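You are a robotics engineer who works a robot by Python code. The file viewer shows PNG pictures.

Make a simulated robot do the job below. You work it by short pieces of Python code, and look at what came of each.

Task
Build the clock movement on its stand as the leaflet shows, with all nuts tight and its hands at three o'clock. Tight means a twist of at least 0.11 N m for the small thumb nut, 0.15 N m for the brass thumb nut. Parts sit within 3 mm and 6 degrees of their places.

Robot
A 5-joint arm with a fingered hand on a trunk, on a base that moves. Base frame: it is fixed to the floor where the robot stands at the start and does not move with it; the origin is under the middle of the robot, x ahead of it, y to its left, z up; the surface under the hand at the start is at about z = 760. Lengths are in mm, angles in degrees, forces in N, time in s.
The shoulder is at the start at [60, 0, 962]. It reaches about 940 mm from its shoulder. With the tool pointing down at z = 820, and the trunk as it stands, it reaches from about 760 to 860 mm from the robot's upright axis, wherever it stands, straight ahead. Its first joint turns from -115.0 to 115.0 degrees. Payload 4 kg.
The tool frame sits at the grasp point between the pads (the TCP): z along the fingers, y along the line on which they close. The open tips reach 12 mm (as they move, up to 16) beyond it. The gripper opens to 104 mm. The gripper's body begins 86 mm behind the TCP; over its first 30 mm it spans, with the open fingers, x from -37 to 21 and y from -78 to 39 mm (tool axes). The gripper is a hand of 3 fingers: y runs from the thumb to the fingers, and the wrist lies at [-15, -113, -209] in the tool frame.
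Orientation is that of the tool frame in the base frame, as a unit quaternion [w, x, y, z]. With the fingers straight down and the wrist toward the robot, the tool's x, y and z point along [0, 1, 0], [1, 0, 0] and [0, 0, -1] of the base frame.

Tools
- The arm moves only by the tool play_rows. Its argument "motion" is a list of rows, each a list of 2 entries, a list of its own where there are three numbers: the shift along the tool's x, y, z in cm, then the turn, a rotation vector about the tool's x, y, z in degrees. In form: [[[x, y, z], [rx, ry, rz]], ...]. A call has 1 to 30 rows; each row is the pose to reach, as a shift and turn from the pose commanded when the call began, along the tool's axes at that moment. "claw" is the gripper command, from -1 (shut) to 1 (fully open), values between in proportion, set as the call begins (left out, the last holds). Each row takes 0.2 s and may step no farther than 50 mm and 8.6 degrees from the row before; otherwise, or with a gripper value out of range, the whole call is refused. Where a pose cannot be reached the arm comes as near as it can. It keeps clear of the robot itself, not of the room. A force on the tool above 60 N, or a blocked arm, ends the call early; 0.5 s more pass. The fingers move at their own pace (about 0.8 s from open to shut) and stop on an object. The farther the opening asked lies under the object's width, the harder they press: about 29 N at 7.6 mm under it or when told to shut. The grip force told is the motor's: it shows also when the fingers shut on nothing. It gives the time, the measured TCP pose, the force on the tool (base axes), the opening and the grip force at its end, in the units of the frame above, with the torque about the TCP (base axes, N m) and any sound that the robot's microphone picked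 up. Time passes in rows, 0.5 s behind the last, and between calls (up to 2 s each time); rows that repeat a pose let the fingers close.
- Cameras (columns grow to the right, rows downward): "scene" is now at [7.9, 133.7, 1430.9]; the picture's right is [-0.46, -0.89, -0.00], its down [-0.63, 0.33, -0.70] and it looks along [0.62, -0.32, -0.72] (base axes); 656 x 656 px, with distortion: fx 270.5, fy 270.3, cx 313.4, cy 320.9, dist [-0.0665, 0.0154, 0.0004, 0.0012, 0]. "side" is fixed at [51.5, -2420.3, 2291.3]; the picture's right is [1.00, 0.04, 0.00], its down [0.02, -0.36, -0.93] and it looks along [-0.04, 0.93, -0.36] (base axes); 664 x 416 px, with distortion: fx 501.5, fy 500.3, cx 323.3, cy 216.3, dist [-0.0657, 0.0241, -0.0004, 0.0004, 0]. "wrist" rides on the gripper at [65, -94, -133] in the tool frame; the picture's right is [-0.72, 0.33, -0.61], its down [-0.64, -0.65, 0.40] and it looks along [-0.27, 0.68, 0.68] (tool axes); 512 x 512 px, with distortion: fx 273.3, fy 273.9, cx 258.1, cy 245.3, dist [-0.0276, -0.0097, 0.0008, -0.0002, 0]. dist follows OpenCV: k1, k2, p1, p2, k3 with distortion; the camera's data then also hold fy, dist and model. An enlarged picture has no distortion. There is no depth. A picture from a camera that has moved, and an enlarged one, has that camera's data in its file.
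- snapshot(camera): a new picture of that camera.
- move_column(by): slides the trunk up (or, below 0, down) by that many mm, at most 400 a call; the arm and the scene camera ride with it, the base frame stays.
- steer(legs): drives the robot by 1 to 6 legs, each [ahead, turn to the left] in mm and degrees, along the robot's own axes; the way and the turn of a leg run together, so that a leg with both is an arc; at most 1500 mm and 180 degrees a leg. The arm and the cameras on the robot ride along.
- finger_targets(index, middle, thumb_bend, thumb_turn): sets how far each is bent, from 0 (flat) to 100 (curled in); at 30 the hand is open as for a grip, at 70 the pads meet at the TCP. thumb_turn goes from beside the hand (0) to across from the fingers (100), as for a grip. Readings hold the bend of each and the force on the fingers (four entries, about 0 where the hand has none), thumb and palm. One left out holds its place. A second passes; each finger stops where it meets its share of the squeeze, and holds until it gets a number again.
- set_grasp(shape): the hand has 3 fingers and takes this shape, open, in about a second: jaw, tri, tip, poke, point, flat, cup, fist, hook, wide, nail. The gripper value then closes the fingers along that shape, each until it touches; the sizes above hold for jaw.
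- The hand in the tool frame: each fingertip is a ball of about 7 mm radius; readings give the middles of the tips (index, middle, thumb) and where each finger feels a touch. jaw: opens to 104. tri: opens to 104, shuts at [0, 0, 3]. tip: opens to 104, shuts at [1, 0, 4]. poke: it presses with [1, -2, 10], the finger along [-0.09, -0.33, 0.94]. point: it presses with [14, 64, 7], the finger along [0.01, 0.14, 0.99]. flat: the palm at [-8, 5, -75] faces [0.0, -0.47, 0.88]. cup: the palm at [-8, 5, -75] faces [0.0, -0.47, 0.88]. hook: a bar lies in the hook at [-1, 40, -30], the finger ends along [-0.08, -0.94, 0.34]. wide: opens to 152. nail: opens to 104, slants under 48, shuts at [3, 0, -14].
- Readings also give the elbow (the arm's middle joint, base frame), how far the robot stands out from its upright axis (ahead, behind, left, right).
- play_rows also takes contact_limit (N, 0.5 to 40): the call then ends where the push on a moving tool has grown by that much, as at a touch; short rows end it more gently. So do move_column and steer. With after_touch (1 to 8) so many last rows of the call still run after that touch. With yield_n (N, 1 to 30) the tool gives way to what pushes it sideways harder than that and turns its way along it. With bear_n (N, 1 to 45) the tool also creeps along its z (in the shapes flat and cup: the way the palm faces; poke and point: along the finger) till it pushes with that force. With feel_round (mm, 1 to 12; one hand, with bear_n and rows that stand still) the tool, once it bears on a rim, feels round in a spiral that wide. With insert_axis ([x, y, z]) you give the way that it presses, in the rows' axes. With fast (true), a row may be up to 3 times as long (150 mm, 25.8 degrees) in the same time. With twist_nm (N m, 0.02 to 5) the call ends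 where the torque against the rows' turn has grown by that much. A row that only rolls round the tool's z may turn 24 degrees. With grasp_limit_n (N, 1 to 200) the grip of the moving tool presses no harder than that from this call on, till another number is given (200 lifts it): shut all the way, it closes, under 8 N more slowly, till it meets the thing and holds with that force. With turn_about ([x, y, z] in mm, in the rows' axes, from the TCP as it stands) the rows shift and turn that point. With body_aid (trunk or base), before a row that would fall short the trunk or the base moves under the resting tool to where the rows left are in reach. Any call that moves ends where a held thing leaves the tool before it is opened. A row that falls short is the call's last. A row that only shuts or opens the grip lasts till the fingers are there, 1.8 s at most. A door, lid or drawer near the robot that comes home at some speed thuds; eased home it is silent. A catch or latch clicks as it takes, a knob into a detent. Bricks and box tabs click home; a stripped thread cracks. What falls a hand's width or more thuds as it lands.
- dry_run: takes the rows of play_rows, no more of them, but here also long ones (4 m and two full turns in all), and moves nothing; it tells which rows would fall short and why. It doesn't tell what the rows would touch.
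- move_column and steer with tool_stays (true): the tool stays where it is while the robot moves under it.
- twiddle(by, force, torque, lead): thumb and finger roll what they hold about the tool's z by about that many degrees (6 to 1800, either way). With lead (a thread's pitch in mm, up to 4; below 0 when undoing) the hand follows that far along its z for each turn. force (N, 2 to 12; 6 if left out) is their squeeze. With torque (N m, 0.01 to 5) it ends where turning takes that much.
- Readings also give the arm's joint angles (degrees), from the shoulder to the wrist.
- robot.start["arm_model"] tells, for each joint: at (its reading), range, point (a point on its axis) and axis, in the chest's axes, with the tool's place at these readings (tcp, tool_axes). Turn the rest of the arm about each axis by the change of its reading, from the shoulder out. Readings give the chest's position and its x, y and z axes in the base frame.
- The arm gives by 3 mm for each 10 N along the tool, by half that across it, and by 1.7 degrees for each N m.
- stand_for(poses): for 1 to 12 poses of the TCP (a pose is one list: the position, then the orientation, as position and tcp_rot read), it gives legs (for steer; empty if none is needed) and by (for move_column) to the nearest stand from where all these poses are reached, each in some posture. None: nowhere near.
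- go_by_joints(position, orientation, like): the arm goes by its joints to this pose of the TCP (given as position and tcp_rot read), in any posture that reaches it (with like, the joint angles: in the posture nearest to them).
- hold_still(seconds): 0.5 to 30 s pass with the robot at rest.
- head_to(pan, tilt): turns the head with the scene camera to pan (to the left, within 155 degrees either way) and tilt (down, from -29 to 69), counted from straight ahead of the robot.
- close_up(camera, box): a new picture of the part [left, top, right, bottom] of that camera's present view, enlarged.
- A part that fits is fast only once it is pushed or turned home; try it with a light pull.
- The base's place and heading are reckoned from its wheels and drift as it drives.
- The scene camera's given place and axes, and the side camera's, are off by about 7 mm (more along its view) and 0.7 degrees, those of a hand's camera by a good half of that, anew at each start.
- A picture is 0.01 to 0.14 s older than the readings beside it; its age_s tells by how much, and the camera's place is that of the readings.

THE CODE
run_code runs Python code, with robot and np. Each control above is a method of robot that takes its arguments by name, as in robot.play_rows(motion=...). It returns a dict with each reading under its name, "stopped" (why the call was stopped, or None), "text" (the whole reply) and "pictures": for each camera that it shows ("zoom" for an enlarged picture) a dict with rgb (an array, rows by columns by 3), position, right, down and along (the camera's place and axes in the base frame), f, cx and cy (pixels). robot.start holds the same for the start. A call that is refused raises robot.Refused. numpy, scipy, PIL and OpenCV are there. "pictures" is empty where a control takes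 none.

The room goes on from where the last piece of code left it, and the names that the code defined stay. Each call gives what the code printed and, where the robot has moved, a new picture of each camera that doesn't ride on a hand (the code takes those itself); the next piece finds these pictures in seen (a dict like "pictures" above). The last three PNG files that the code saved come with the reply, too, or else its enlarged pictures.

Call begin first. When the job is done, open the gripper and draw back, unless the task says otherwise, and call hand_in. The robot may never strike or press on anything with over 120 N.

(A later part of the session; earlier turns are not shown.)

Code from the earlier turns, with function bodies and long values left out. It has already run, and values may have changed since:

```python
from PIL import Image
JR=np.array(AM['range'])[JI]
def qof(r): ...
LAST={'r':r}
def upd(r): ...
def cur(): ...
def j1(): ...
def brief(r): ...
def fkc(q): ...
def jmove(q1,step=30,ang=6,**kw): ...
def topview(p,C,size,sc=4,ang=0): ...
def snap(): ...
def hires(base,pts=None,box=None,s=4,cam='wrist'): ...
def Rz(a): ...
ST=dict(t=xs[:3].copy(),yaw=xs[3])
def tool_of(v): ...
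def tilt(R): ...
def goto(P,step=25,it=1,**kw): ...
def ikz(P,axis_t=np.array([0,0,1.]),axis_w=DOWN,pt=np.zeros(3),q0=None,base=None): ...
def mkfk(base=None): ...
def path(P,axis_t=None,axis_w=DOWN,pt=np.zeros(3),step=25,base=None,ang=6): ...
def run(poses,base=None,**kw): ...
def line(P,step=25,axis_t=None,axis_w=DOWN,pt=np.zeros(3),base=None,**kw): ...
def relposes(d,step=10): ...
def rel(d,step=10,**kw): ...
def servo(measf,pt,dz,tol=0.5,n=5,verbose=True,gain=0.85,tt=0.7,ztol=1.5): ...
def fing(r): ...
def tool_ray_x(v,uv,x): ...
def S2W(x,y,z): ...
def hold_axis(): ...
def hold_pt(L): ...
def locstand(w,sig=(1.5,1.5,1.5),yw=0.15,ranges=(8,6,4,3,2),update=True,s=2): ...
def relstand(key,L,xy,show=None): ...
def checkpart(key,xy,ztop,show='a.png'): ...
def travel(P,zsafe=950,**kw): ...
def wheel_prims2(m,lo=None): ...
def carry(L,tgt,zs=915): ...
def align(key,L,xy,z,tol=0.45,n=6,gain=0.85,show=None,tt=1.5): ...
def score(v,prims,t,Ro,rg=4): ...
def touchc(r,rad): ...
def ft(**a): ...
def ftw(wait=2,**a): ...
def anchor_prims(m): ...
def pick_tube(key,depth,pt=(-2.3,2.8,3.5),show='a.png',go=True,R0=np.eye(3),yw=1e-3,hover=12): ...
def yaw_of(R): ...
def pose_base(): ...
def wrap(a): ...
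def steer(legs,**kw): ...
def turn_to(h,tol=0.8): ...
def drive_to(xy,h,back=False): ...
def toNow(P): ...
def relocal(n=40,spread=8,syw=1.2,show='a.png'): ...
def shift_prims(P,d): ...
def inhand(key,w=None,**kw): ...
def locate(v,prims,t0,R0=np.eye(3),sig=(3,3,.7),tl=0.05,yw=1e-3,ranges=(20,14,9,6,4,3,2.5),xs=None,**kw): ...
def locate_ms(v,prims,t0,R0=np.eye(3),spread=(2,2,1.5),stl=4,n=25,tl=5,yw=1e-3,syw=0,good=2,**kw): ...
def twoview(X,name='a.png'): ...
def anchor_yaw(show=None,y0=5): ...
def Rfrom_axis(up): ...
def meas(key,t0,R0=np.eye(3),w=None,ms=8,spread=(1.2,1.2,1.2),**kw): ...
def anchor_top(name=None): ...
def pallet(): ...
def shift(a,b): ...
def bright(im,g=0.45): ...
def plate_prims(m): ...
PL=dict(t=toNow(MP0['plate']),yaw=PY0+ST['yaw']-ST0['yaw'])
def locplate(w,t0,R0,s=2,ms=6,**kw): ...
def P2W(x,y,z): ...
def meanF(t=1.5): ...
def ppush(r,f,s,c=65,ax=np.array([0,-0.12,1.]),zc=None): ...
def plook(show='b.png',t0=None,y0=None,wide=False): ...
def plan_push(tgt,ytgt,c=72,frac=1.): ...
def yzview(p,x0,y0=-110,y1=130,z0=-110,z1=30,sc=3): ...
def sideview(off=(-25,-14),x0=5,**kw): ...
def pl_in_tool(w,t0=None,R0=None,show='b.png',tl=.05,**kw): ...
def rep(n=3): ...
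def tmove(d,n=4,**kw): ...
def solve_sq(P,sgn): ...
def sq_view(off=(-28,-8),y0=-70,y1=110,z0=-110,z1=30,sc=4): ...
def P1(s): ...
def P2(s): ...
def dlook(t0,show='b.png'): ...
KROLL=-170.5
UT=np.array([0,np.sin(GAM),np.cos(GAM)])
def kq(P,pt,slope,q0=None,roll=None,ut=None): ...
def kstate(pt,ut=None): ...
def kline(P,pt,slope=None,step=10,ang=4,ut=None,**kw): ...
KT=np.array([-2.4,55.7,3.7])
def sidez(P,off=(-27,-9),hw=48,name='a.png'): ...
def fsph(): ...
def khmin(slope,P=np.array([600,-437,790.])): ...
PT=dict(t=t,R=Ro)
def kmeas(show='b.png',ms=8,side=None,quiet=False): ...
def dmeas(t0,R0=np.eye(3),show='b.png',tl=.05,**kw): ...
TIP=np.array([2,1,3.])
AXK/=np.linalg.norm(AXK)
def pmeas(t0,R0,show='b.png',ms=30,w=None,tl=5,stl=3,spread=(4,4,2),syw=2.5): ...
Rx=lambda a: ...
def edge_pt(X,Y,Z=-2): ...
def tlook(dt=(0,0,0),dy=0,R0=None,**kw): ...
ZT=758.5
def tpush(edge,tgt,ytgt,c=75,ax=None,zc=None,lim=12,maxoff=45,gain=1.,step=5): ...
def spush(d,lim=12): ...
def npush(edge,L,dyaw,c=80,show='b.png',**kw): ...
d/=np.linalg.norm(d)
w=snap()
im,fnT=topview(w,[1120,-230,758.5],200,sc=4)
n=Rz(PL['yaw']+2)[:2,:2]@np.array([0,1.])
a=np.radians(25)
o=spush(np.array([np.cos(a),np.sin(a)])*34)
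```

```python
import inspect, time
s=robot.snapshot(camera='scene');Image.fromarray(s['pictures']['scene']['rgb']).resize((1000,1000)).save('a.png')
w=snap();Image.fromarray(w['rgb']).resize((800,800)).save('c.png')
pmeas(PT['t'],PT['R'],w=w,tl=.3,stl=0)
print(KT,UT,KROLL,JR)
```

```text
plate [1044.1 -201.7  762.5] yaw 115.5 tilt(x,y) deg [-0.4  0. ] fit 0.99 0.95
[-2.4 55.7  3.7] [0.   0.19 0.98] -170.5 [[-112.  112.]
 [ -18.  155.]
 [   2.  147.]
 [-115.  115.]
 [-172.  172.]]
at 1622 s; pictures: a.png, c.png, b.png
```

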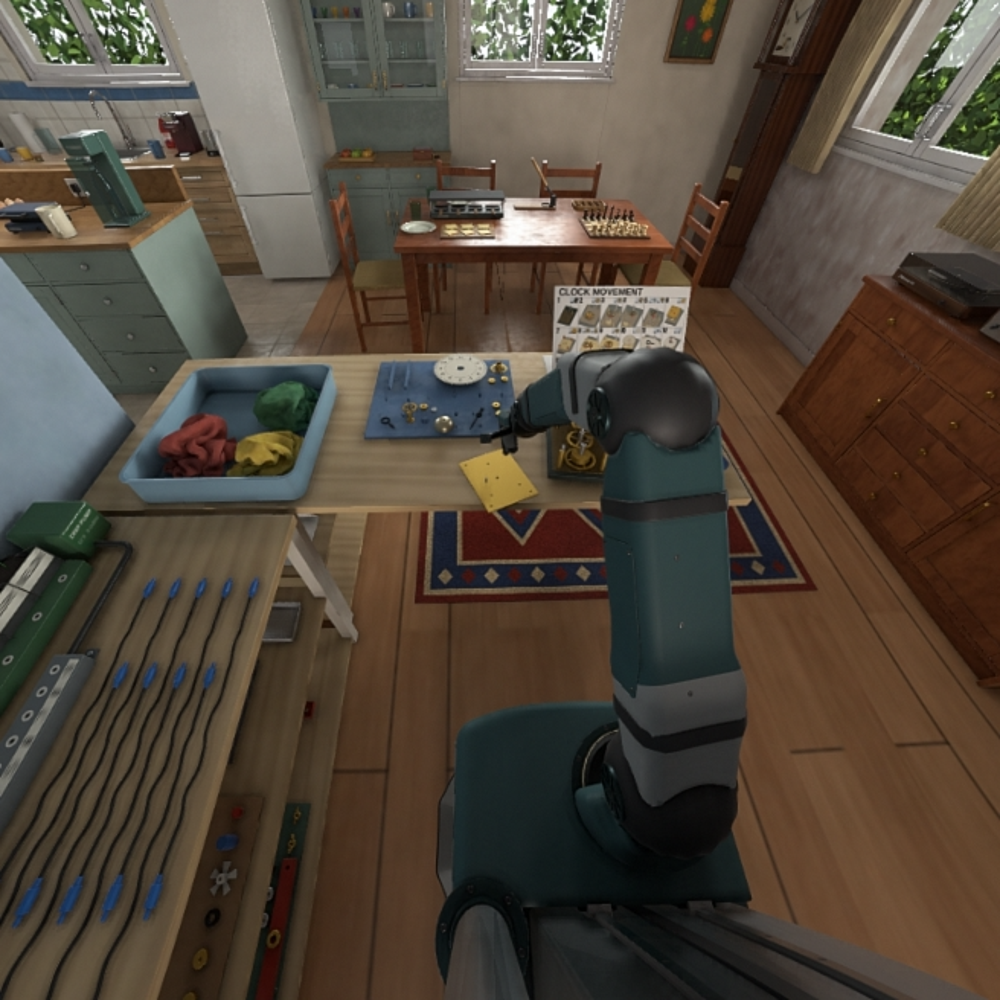

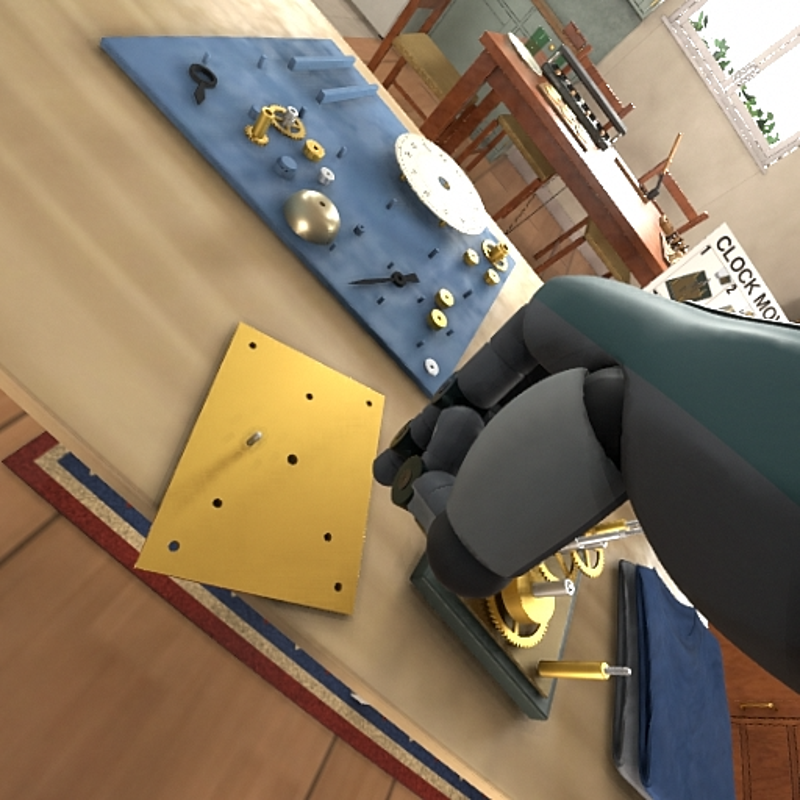

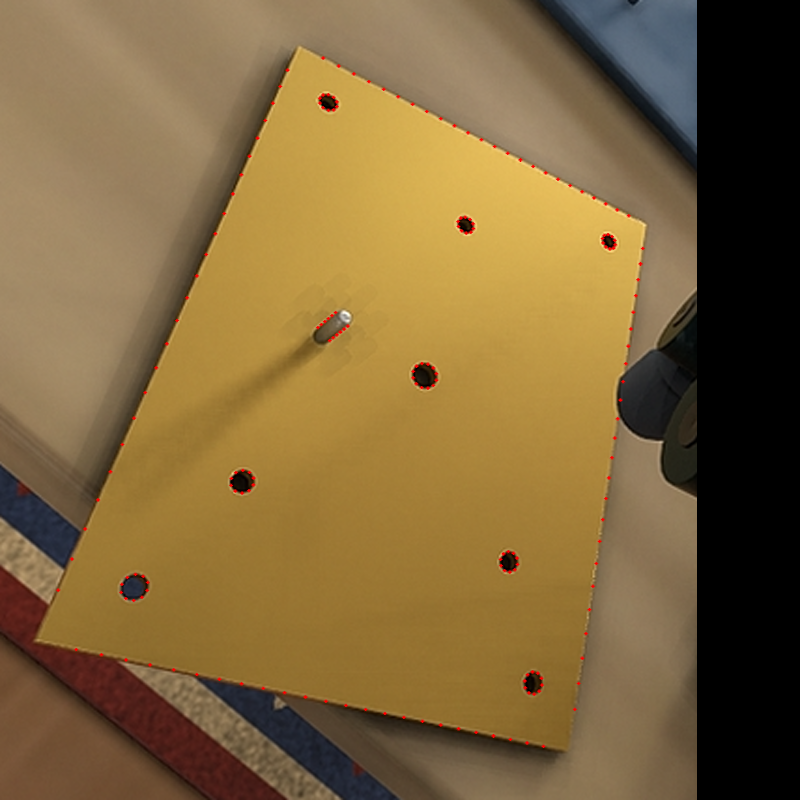

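```python
print(TIP,AXK,ZT,j1())
d,dy=tpush((0,1),(1074,-196),109.5,zc=ZT+9,ax=np.array([0,0,1.]))
print(d,dy)
tlook(d,dy,tl=.3,stl=0,spread=(12,12,.5),syw=6,ms=40)
```

```text
[2. 1. 3.] [ 0.   -0.12  0.99] 758.5 [1711.7   -79.08 1097.19]
STOP: stopped in row 8: the force on the tool changed by as much as was asked; the commanded pose now lies on the row's line, as far along as the tool got
touch z 767.4 off -39.6 f [-0.2  -0.98] F [-4.1, 0.6, 3.3] [[-0.5, 1.5, 9.4], None, None]
[29.86  5.68  0.  ] -5.964999338485569
plate [1065.1 -201.8  762.7] yaw 109.0 tilt(x,y) deg [0.1 0.2] fit 0.98 0.96
at 1634 s; pictures: scene, side, b.png
```

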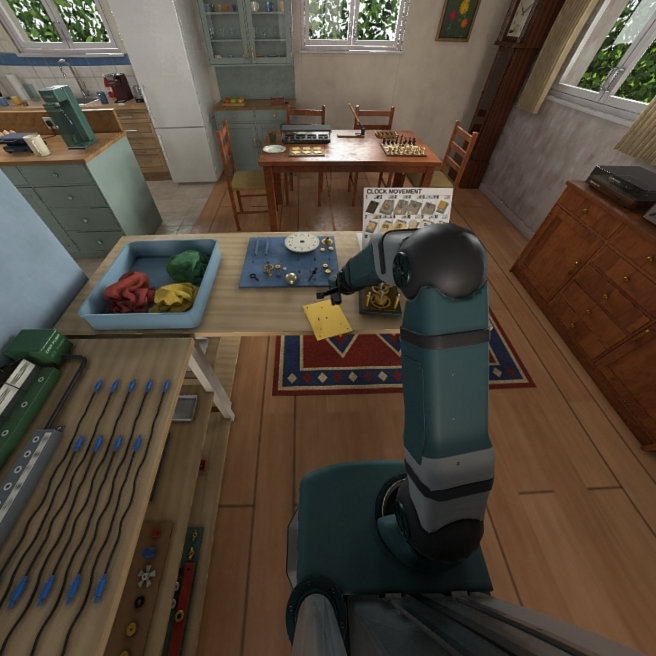

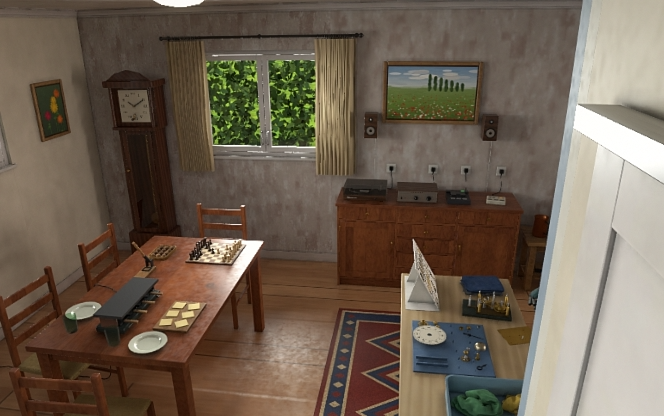

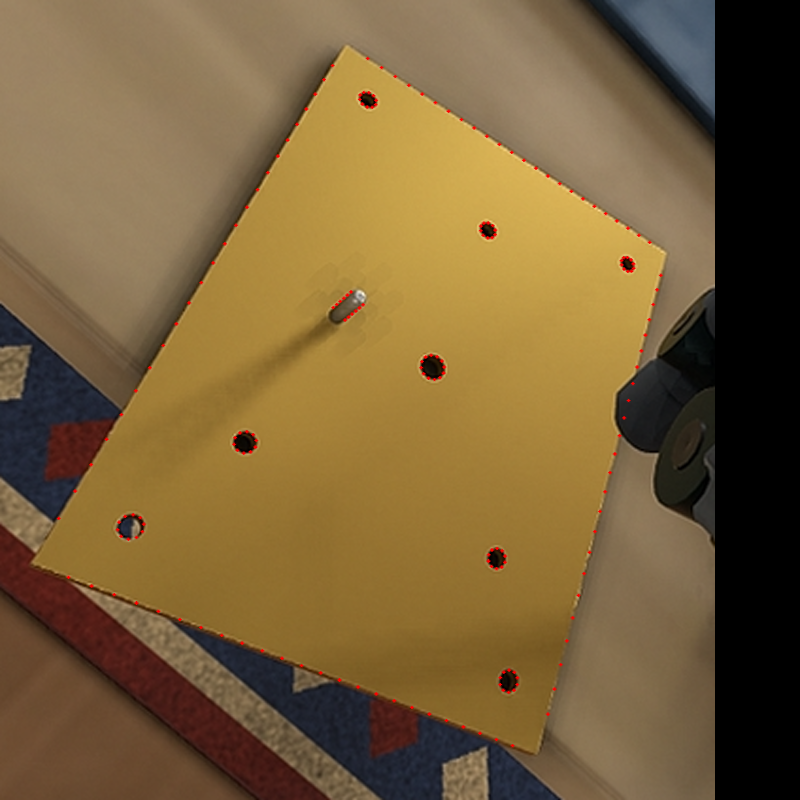

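```python
d,dy=tpush((0,1),(1094,-199),105,zc=ZT+9,ax=np.array([0,0,1.]))
print(d,dy)
tlook(d*0.75,dy,tl=.3,stl=0,spread=(10,10,.5),syw=5,ms=40)
```

```text
STOP: stopped in row 9: the force on the tool changed by as much as was asked; the commanded pose now lies on the row's line, as far along as the tool got
touch z 769.3 off -33.2 f [-0.2  -0.98] F [-4.6, 0.3, 3.7] [[-0.9, 3.2, 9.9], None, None]
[28.92  2.77  0.  ] -3.9585241009455956
plate [1090.9 -202.3  762.4] yaw 103.5 tilt(x,y) deg [-0.2 -0. ] fit 0.95 0.92
at 1647 s; pictures: scene, side, b.png
```

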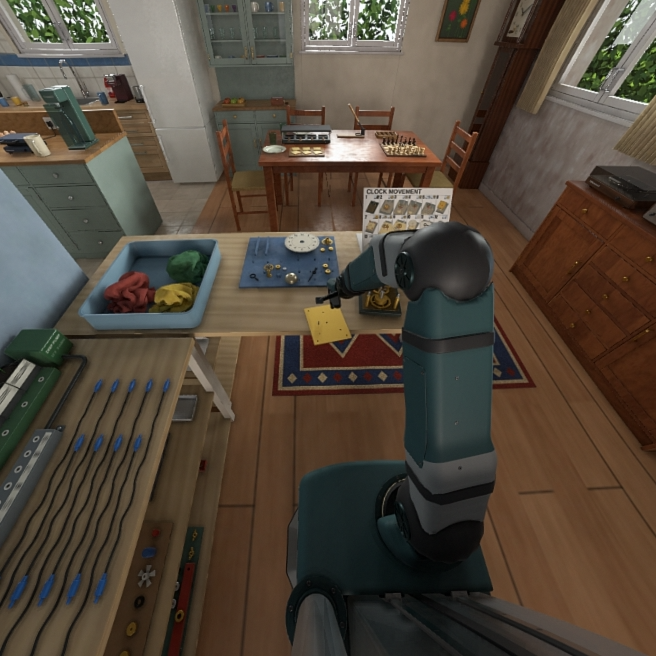

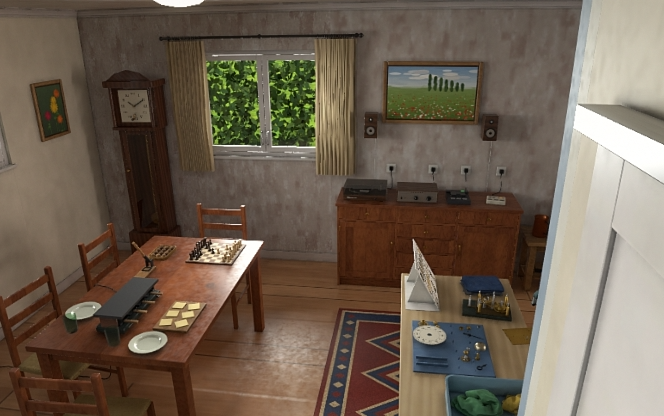

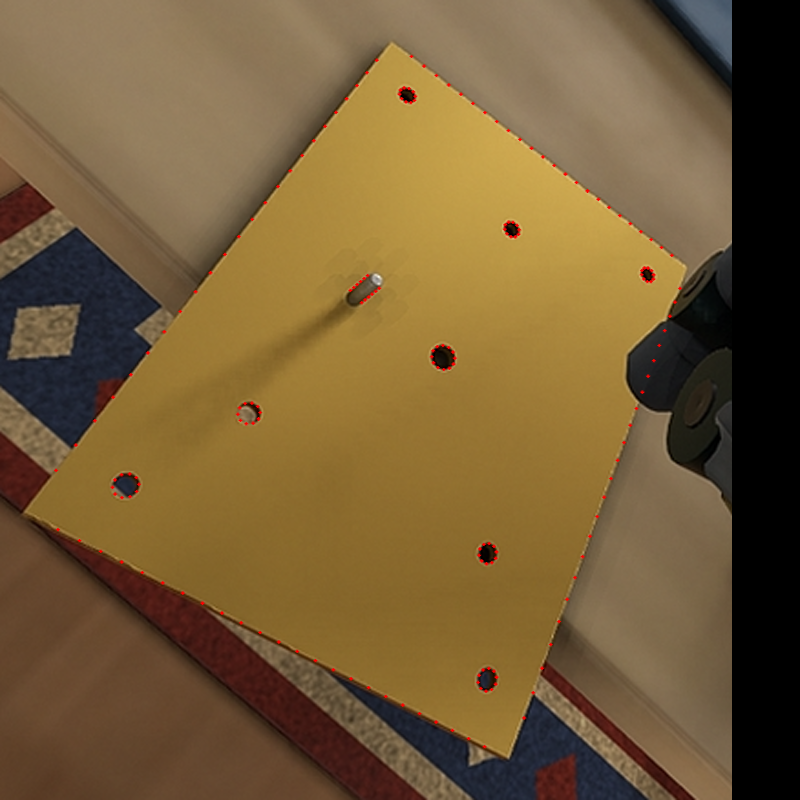

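```python
w=snap();C=np.array([1110,-200,ZT]);v=hires(w,[C+[a,b,0] for a in(-100,100) for b in(-130,130)],s=2)
im,f=topview(v,C,300,sc=3);im=Image.fromarray(im.astype(np.uint8));from PIL import ImageDraw
d=ImageDraw.Draw(im)
for x in range(1100,1141,10):
    yy=(x-C[0])*3+449.5;d.line([(0,yy),(40,yy)],fill='red');d.line([(860,yy),(900,yy)],fill='red');d.text((42,yy-5),str(x),fill='red')
im.save('a.png')
Pk=PT['t']+PT['R']@[27,-42,0];print(Pk)
print([ (np.round(c,1).tolist(),r) for c,r in fsph()])
```

```text
[1125.38 -166.26  762.51]
[([3.0, -0.2, 2.9], 7.3), ([-8.1, -4.0, -46.5], 7.3), ([3.0, 6.3, 7.9], 2.0), ([-8.1, -2.0, -39.0], 2.0), ([3.0, -2.2, -13.3], 7), ([8.0, 47.5, -37.0], 7), ([-8.1, 3.0, -63.5], 7), ([-15.1, 3.0, -63.5], 7), ([-1.1, 3.0, -63.5], 7), ([-11.0, 60.5, -42.0], 7), ([-3.0, 60.5, -42.0], 7)]
at 1647 s; pictures: a.png
```

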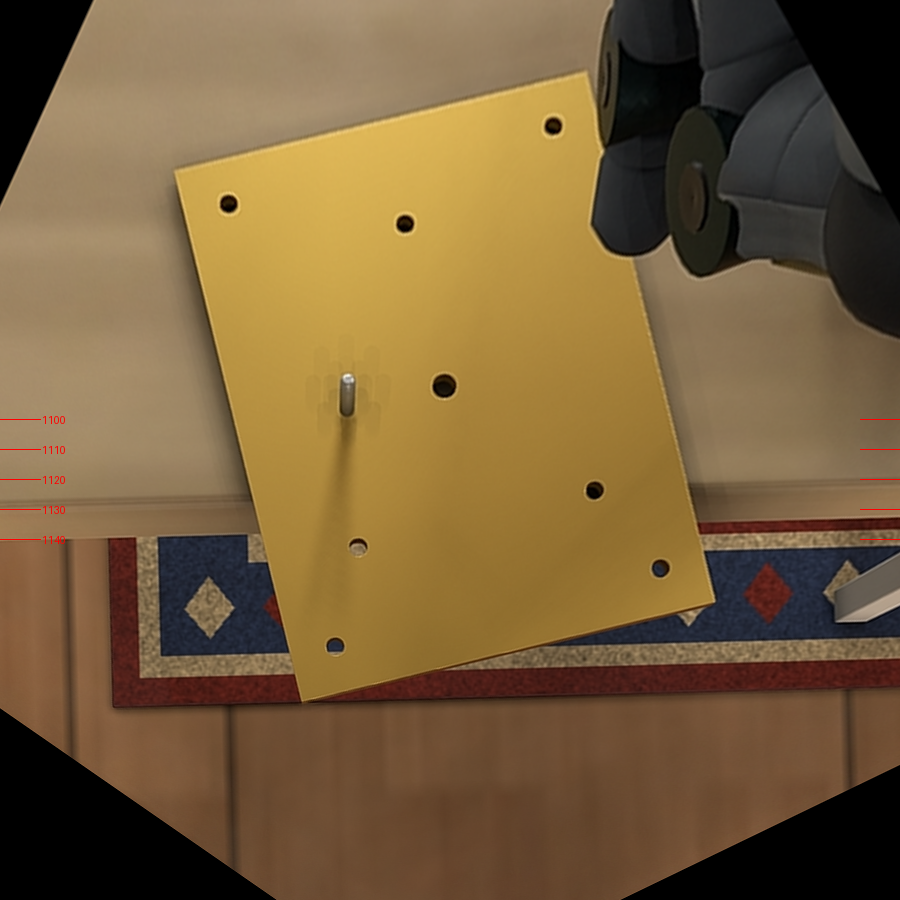

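```python
d,dy=tpush((0,1),(1106,-201),104,zc=ZT+9,ax=np.array([0,0,1.]),step=3)
print(d,dy)
tlook(d*0.7,dy,tl=1,stl=0,spread=(6,6,.5),syw=4,ms=40)
print(PT['t']+PT['R']@[27,-42,0])
```

```text
STOP: stopped in row 7: the force on the tool changed by as much as was asked; the commanded pose now lies on the row's line, as far along as the tool got
touch z 768.0 off -11.6 f [-0.15 -0.99] F [-3.1, -0.8, 1.8] [[-1.0, 1.2, 10.0], None, None]
[15.14  1.33  0.  ] 0.47768628708925576
plate [1099.7 -200.6  761. ] yaw 103.2 tilt(x,y) deg [-0.2 -0.1] fit 0.96 0.92
[1134.45 -164.68  761.09]
at 1658 s; pictures: scene, side, b.png
```

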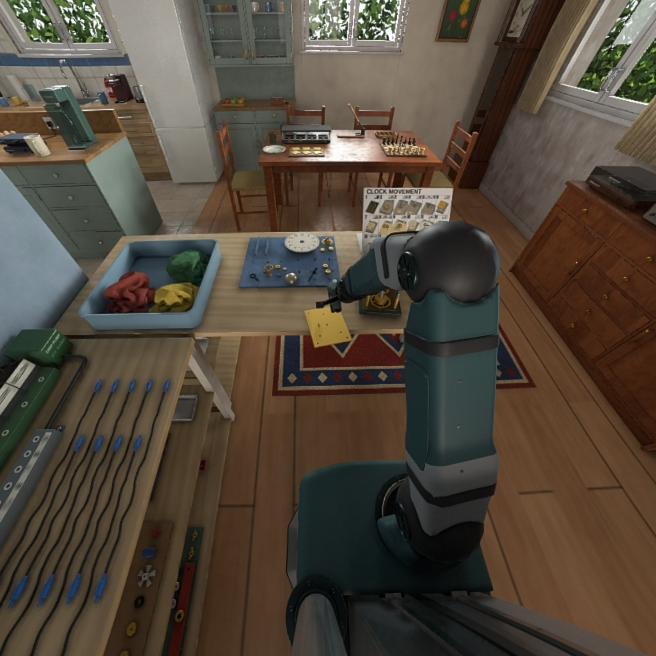

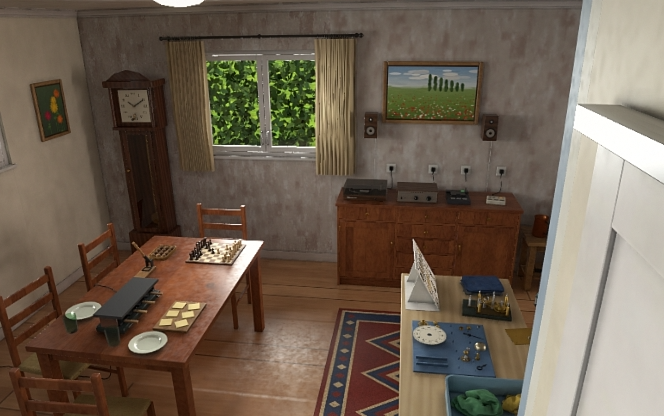

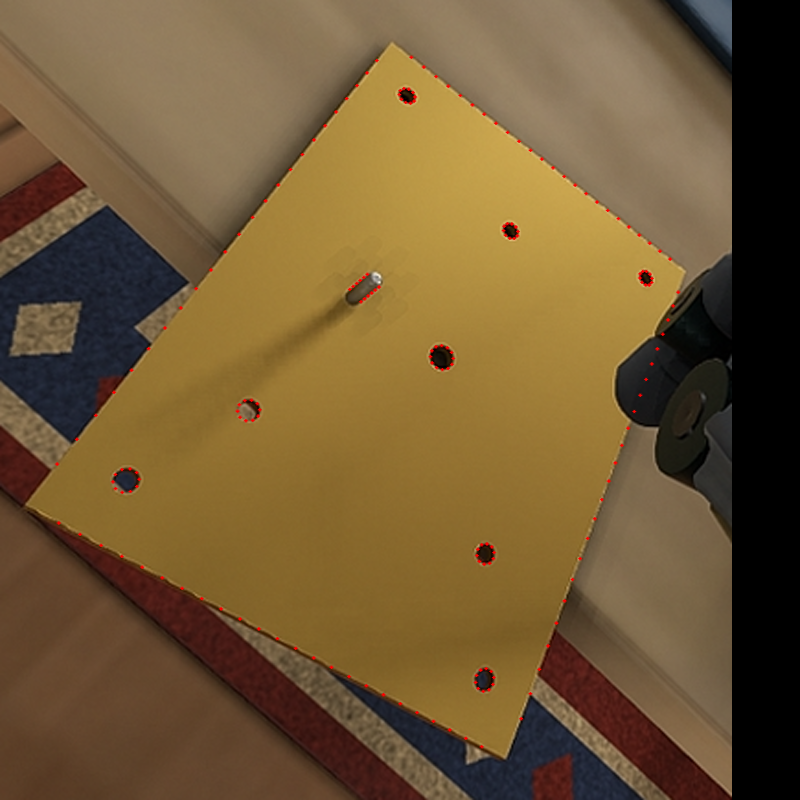

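```python
d,dy=tpush((0,1),(1110,-200),104.2,zc=ZT+9,ax=np.array([0,0,1.]),step=2.5)
print(d,dy)
PT['t'][2]=762
tlook(d*0.55,dy,tl=1,stl=0,spread=(4,4,.5),syw=3,ms=40)
pmeas(PT['t'],PT['R'],tl=1,stl=0,spread=(2,2,.5),syw=1,ms=10)
print(PT['t']+PT['R']@[27,-42,0])
w=snap();C=np.array([1110,-200,ZT]);v=hires(w,[C+[a,b,0] for a in(-100,100) for b in(-130,130)],s=2)
im,f=topview(v,C,300,sc=3);im=Image.fromarray(im.astype(np.uint8))
d=ImageDraw.Draw(im)
for x in range(1100,1141,10):
    yy=(x-C[0])*3+449.5;d.line([(150,yy),(200,yy)],fill='red');d.line([(720,yy),(760,yy)],fill='red');d.text((110,yy-5),str(x),fill='red')
im.save('a.png')
```

```text
STOP: stopped in row 7: the force on the tool changed by as much as was asked; the commanded pose now lies on the row's line, as far along as the tool got
touch z 767.8 off -8.4 f [-0.18 -0.98] F [-3.6, 0.1, 1.7] [[-0.8, 1.1, 9.3], None, None]
[10.25  0.57  0.  ] 0.9662591762242556
plate [1100.7 -200.8  761.2] yaw 103.3 tilt(x,y) deg [-0.2  0.1] fit 0.96 0.93
plate [1100.7 -200.8  761.2] yaw 103.3 tilt(x,y) deg [-0.2  0.1] fit 0.95 0.93
[1135.39 -164.91  761.24]
at 1670 s; pictures: scene, side, b.png, a.png
```

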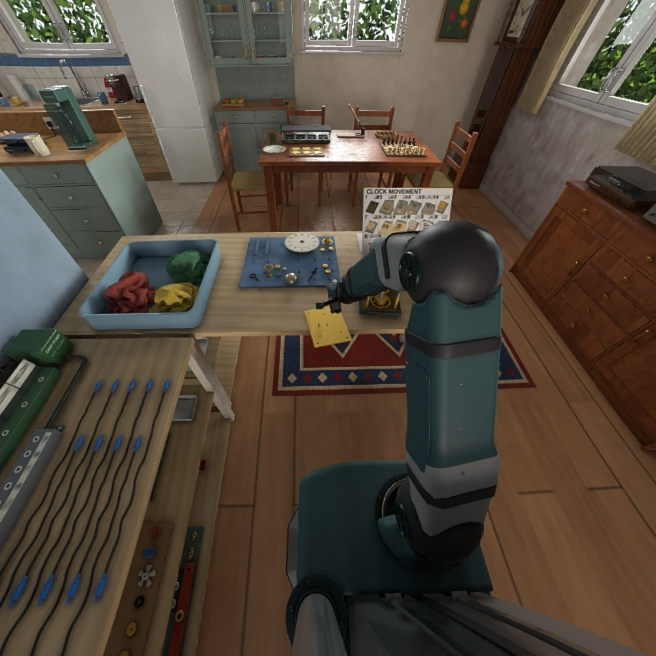

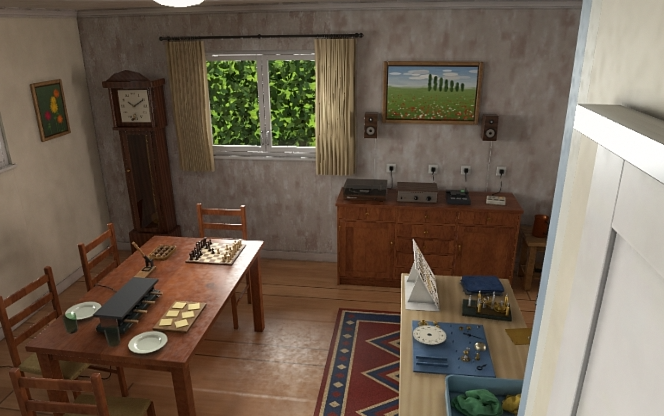

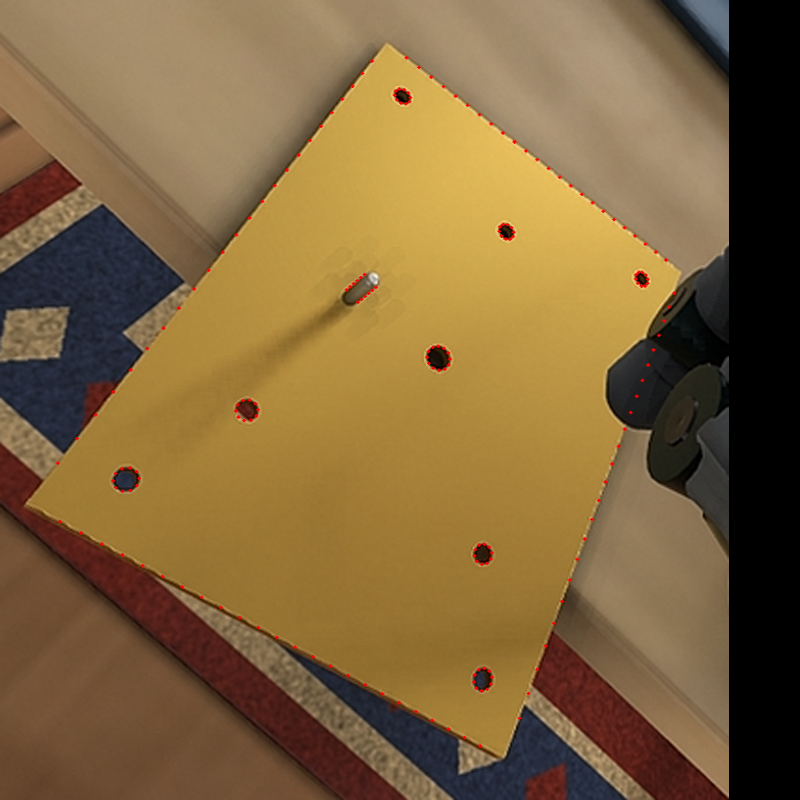

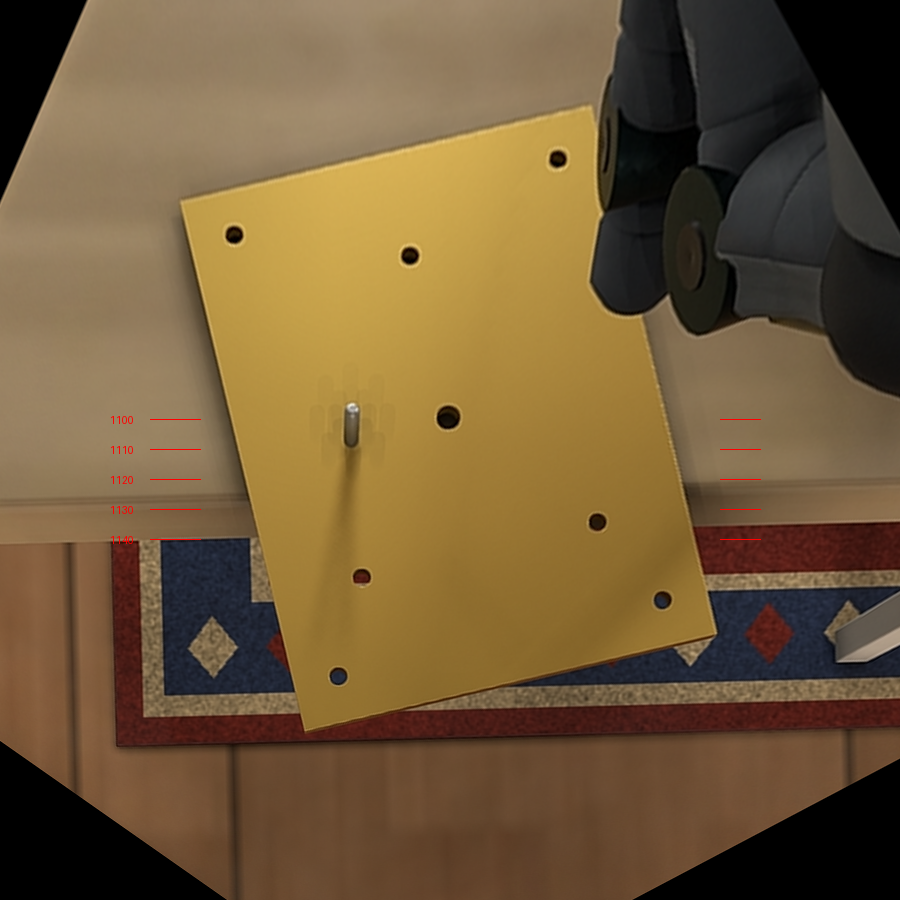

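```python
d,dy=tpush((0,1),(1113.5,-200),104.2,zc=ZT+9,ax=np.array([0,0,1.]),step=2.5)
print(d,dy)
tlook(d*0.4,dy,tl=1,stl=0,spread=(4,4,.5),syw=3,ms=40)
print(PT['t']+PT['R']@[27,-42,0])
```

```text
STOP: stopped in row 8: the force on the tool changed by as much as was asked; the commanded pose now lies on the row's line, as far along as the tool got
touch z 767.9 off -9.7 f [-0.17 -0.98] F [-4.0, -0.1, 2.8] [[-1.3, -0.2, 7.5], None, None]
[12.8   0.83  0.  ] 0.940239381906764
plate [1108.  -201.2  760.9] yaw 103.8 tilt(x,y) deg [-0.2 -0. ] fit 0.95 0.92
[1142.35 -164.94  761.03]
at 1682 s; pictures: scene, side, b.png
```

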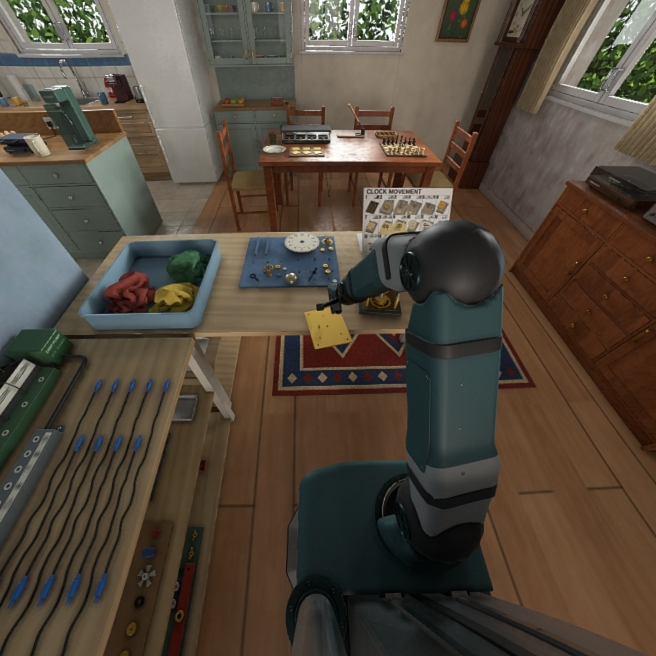

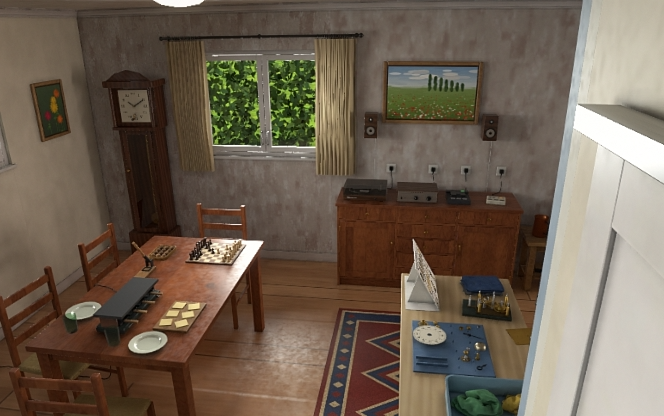

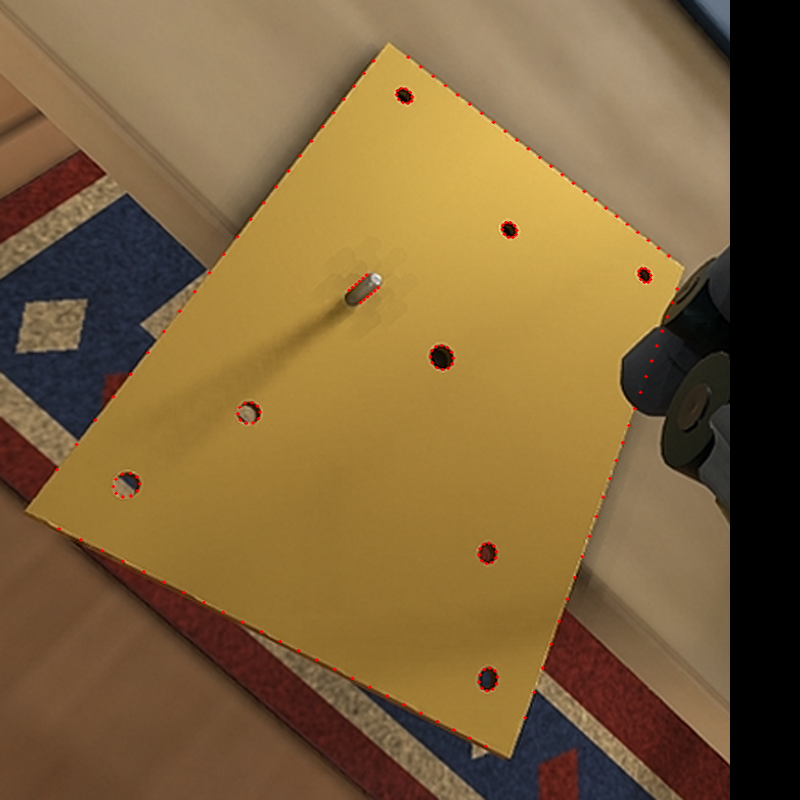

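```python
PT['t'][2]=761
for nm,P in [('pick',[1140,-165,750.5]),('pre',[1260,-150,745]),('hi',[1260,-150,960]),('lift',[1140,-165,910]),('over',[994,40,910]),('place',[994,40,833])]:
    try:
        q=kq(np.array(P,float),KT,0,q0=np.array([10,50,110,-30,KROLL]));p,R=fkc(q);u=R@UT
        print(nm,q.round(1),'az %.1f'%(np.degrees(np.arctan2(u[1],u[0]))%360),'xaxis',R[:,0].round(3),'wrist',(p+R@[-15,-113,-209]).round(0),'cam',(p+R@[65,-94,-133]).round(0))
    except AssertionError as e: print(nm,'fail',e)
print(qof(LAST['r']),cur()[0])
```

```text
pick [  -9.4   61.3  120.2  -66.3 -170.5] az 185.4 xaxis [-0.09  0.98 -0.15] wrist [1379. -136.  876.] cam [1294.  -65.  860.]
pre [ -10.    64.7  137.5  -87.1 -170.5] az 186.0 xaxis [-0.1   0.98 -0.15] wrist [1499. -119.  870.] cam [1413.  -49.  854.]
hi fail (array([ -10.05,   12.75,  155.19,  -52.85, -170.5 ]), array([-0., -0.,  0., -0.]))
lift [  -9.4   32.4  132.3  -49.6 -170.5] az 185.4 xaxis [-0.09  0.98 -0.15] wrist [1379. -136. 1035.] cam [1294.  -65. 1019.]
over [   8.5   45.3  101.5  -31.8 -170.5] az 167.4 xaxis [ 0.21  0.96 -0.15] wrist [1230.   -7. 1036.] cam [1171.   87. 1020.]
place [   8.5   55.9   97.7  -38.5 -170.5] az 167.4 xaxis [ 0.21  0.96 -0.15] wrist [1230.   -7.  959.] cam [1171.   87.  943.]
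[ -9.5  29.2 112.6   0.7   0. ] [1167.4 -188.   913.4]
at 1682 s; pictures: none, as the robot has not moved
```

```python
line([1130,-188,990])
r=upd(robot.set_grasp(shape='jaw'));fing(r)
ftw(index=33,middle=31,thumb_bend=30,thumb_turn=100)
q0=qof(LAST['r']);q1=kq(np.array([1150,-165,930.]),KT,0,q0=np.array([-10,40,120,-40,KROLL]))
HP=np.array([[6,66,10],[-11,66,10],[0,-68,9],[65,-94,-133],[90,-110,-133],[-37,39,-86],[21,39,-86],[-37,-78,-86],[21,-78,-86]],float)
for s in np.linspace(0,1,9):
    p,R=fkc(q0+(q1-q0)*s);X=p+HP@R.T;print(round(s,2),X.min(0).round(0),X.max(0).round(0))
```

```text
w 95.8 gf 0.0 ff [0.0, 0.1, 0.1, 0.0, 0.1, 0.0] tips [[4.7, 51.7, 4.3], [-10.9, 51.1, 5.3], [0.5, -56.5, 3.1]] F [0.9, 0.1, 0.0] M [-0.02, 0.01, -0.03] []
{'index': 33, 'middle': 31, 'thumb_bend': 30, 'thumb_turn': 100} [33.0, 31.0, 34.0, 97.0] [[5.6, 54.7, 4.3], [-10.7, 58.2, 3.9], [0.2, -59.9, 1.8]] d_i 114.8 d_m 118.6
0.0 [1062. -261.  982.] [1252. -141. 1125.]
0.12 [1066. -232.  964.] [1284. -126. 1086.]
0.25 [1072. -234.  948.] [1306. -113. 1057.]
0.38 [1081. -230.  933.] [1316.  -91. 1053.]
0.5 [1091. -220.  921.] [1317.  -79. 1054.]
0.62 [1103. -222.  913.] [1311.  -74. 1055.]
0.75 [1115. -218.  910.] [1304.  -48. 1056.]
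0.88 [1129. -207.  912.] [1300.  -35. 1054.]
1.0 [1141. -190.  920.] [1303.  -37. 1051.]
at 1687 s; pictures: scene, side
```

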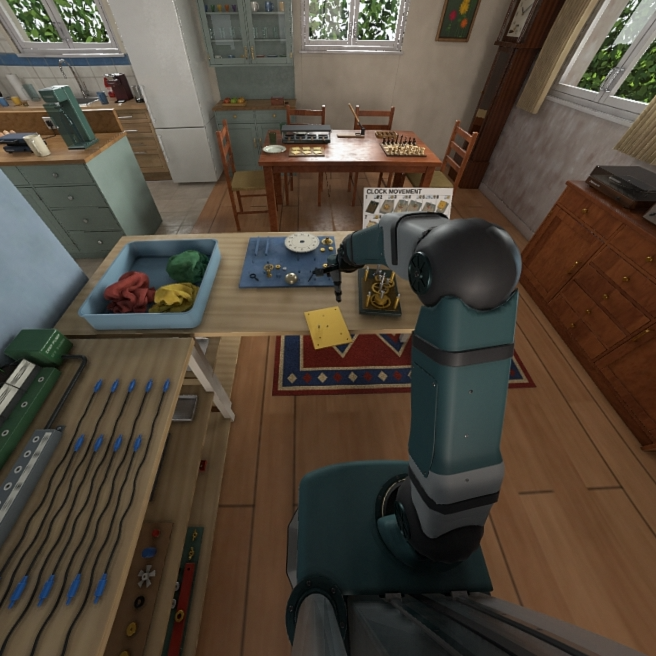

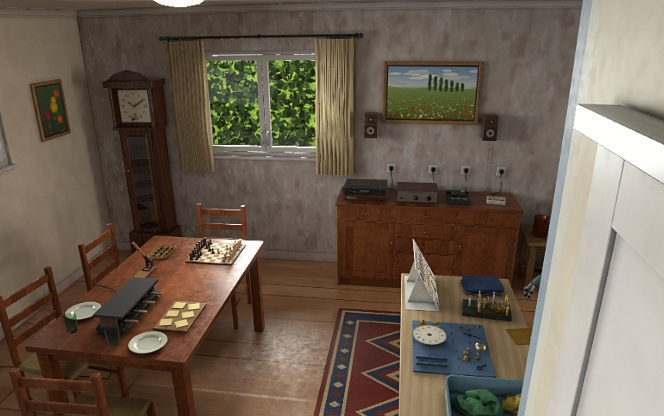

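```python
r=jmove(q1);brief(r)
r=kline([1228,-157,840],KT,0,step=15);brief(r)
r=kline([1228,-157,742],KT,0,step=10,contact_limit=3);brief(r);fing(r)
print(kstate(KT))
B=kmeas()
w=snap();Image.fromarray(w['rgb']).resize((800,800)).save('c.png')
```

```text
t 1693.8 pos [1163.4, -151.8, 979.5] F [-0.4, -1.1, 0.4] M [0.0, 0.01, 0.02] w 99.6 gf 0.1 q [  -9.6   28.4  134.6  -47.3 -170.2] stop None
t 1695.9 pos [1240.3, -146.1, 895.6] F [0.3, -0.3, -0.6] M [0.0, 0.0, 0.0] w 99.6 gf 0.1 q [ -10.4   42.9  143.5  -71.  -170.3] stop None
t 1700.4 pos [1242.5, -144.1, 794.1] F [0.5, 0.1, 0.0] M [0.0, -0.02, 0.01] w 99.6 gf 0.0 q [ -10.2   63.7  133.1  -80.9 -170.8] stop None
  w 99.6 gf 0.0 ff [0.0, 0.1, 0.1, 0.0, 0.0, 0.0] tips [[5.6, 54.7, 4.3], [-10.7, 58.2, 3.9], [0.2, -59.9, 1.8]] F [0.5, 0.1, 0.0] M [0.0, -0.02, 0.01] []
(array([1229.5 , -155.75,  741.02]), np.float64(0.05803029664126647), np.float64(186.34289469345833))
plate [1106.3 -199.2  763.3] yaw 103.8 tilt(x,y) deg [ 0. -0.] fit 0.84 0.79 | tips in plate [[20.8, -131.0, -23.4], [4.4, -128.5, -24.5], [28.3, -156.2, 88.3]] | tool [array([1229.5, -155.8,  741. ]), np.float64(0.1), np.float64(186.3)]
at 1700 s; pictures: scene, side, b.png, c.png
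```

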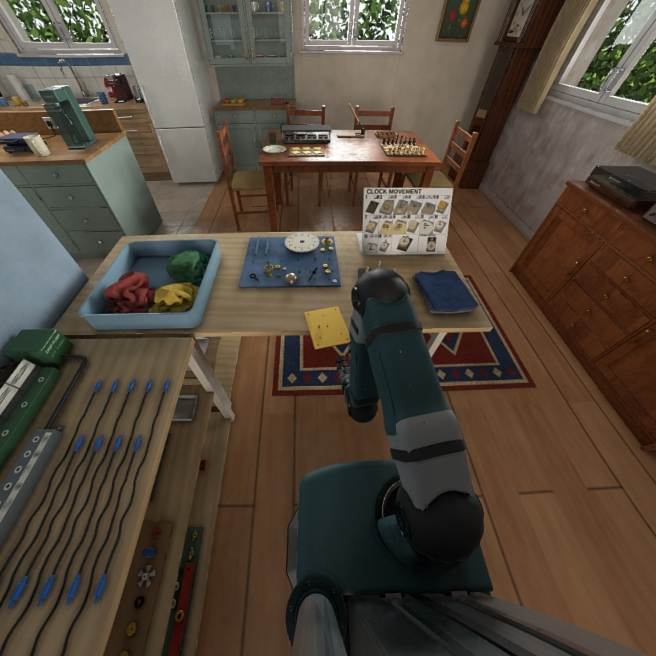

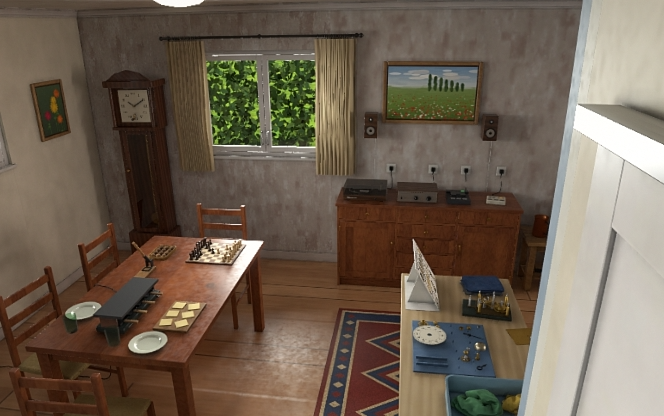

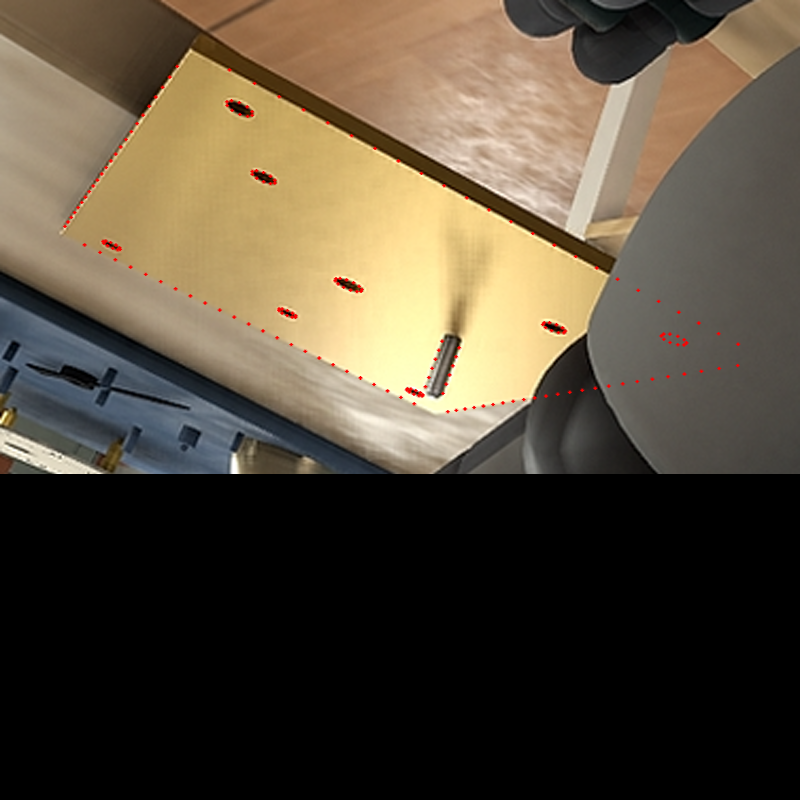

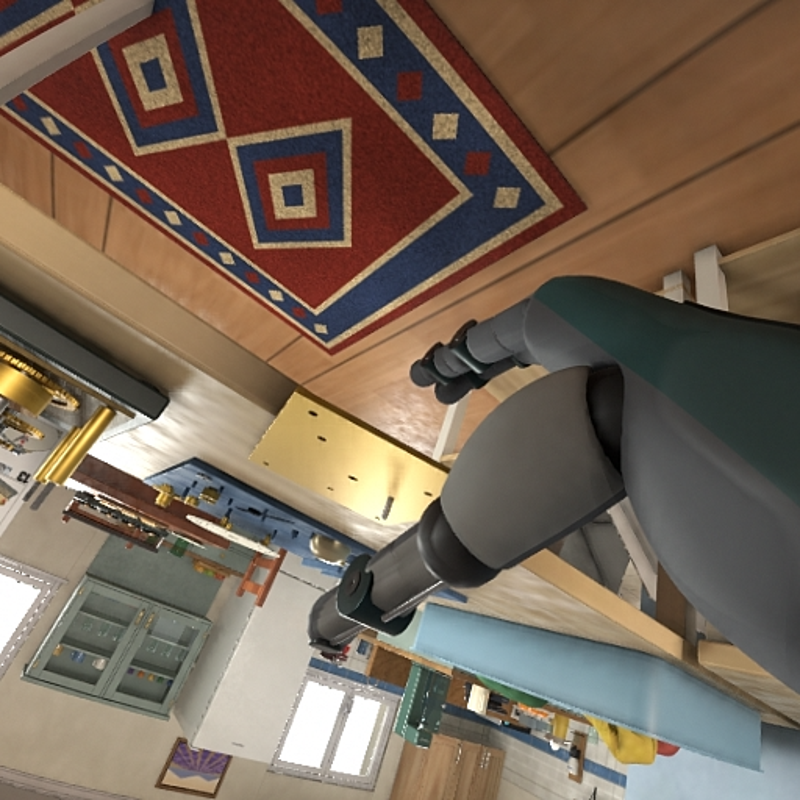

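```python
def kto(b,slope=None,step=6,**kw):
    B=PT['B'];c=(B[0]+B[1])/2;d=PT['R']@(np.array(b,float)-c)
    r=kline(kstate(KT)[0]+d,KT,slope,step=step,**kw);brief(r);return r
kto([24,-75,-20],0,contact_limit=2);kmeas()
kto([27,-44,-19],0,step=3,contact_limit=2);fing(LAST['r']);kmeas()
w=snap();Image.fromarray(w['rgb']).resize((900,900),Image.LANCZOS).save('c.png')
```

```text
t 1703.0 pos [1187.4, -146.7, 796.7] F [-0.2, 0.0, 0.3] M [0.02, -0.03, 0.03] w 99.6 gf 0.0 q [  -9.5   62.2  125.1  -71.6 -170.7] stop None
plate [1105.5 -198.6  763.9] yaw 103.6 tilt(x,y) deg [-0.  -0.1] fit 0.65 0.64 | tips in plate [[31.0, -76.7, -20.9], [14.5, -74.1, -22.0], [38.4, -102.3, 90.7]] | tool [array([1174.3, -158.1,  743.6]), np.float64(0.1), np.float64(185.3)]
t 1705.5 pos [1153.8, -148.8, 800.2] F [-0.7, 0.0, -0.5] M [-0.05, 0.0, 0.0] w 99.6 gf 0.1 q [  -9.2   61.8  120.2  -66.3 -170.4] stop None
  w 99.6 gf 0.1 ff [0.0, 0.0, 0.0, 0.0, 0.0, 0.0] tips [[5.6, 54.7, 4.3], [-10.7, 58.2, 3.9], [0.2, -59.9, 1.8]] F [-0.7, 0.0, -0.5] M [-0.05, 0.0, 0.0] []
plate [1105.6 -198.9  764.2] yaw 103.8 tilt(x,y) deg [ 0. -0.] fit 0.56 0.56 | tips in plate [[36.4, -44.3, -17.3], [19.9, -41.6, -18.3], [44.1, -70.3, 94.2]] | tool [array([1140.4, -160.6,  747.2]), np.float64(-0.1), np.float64(185.1)]
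at 1706 s; pictures: scene, side, b.png, c.png
```

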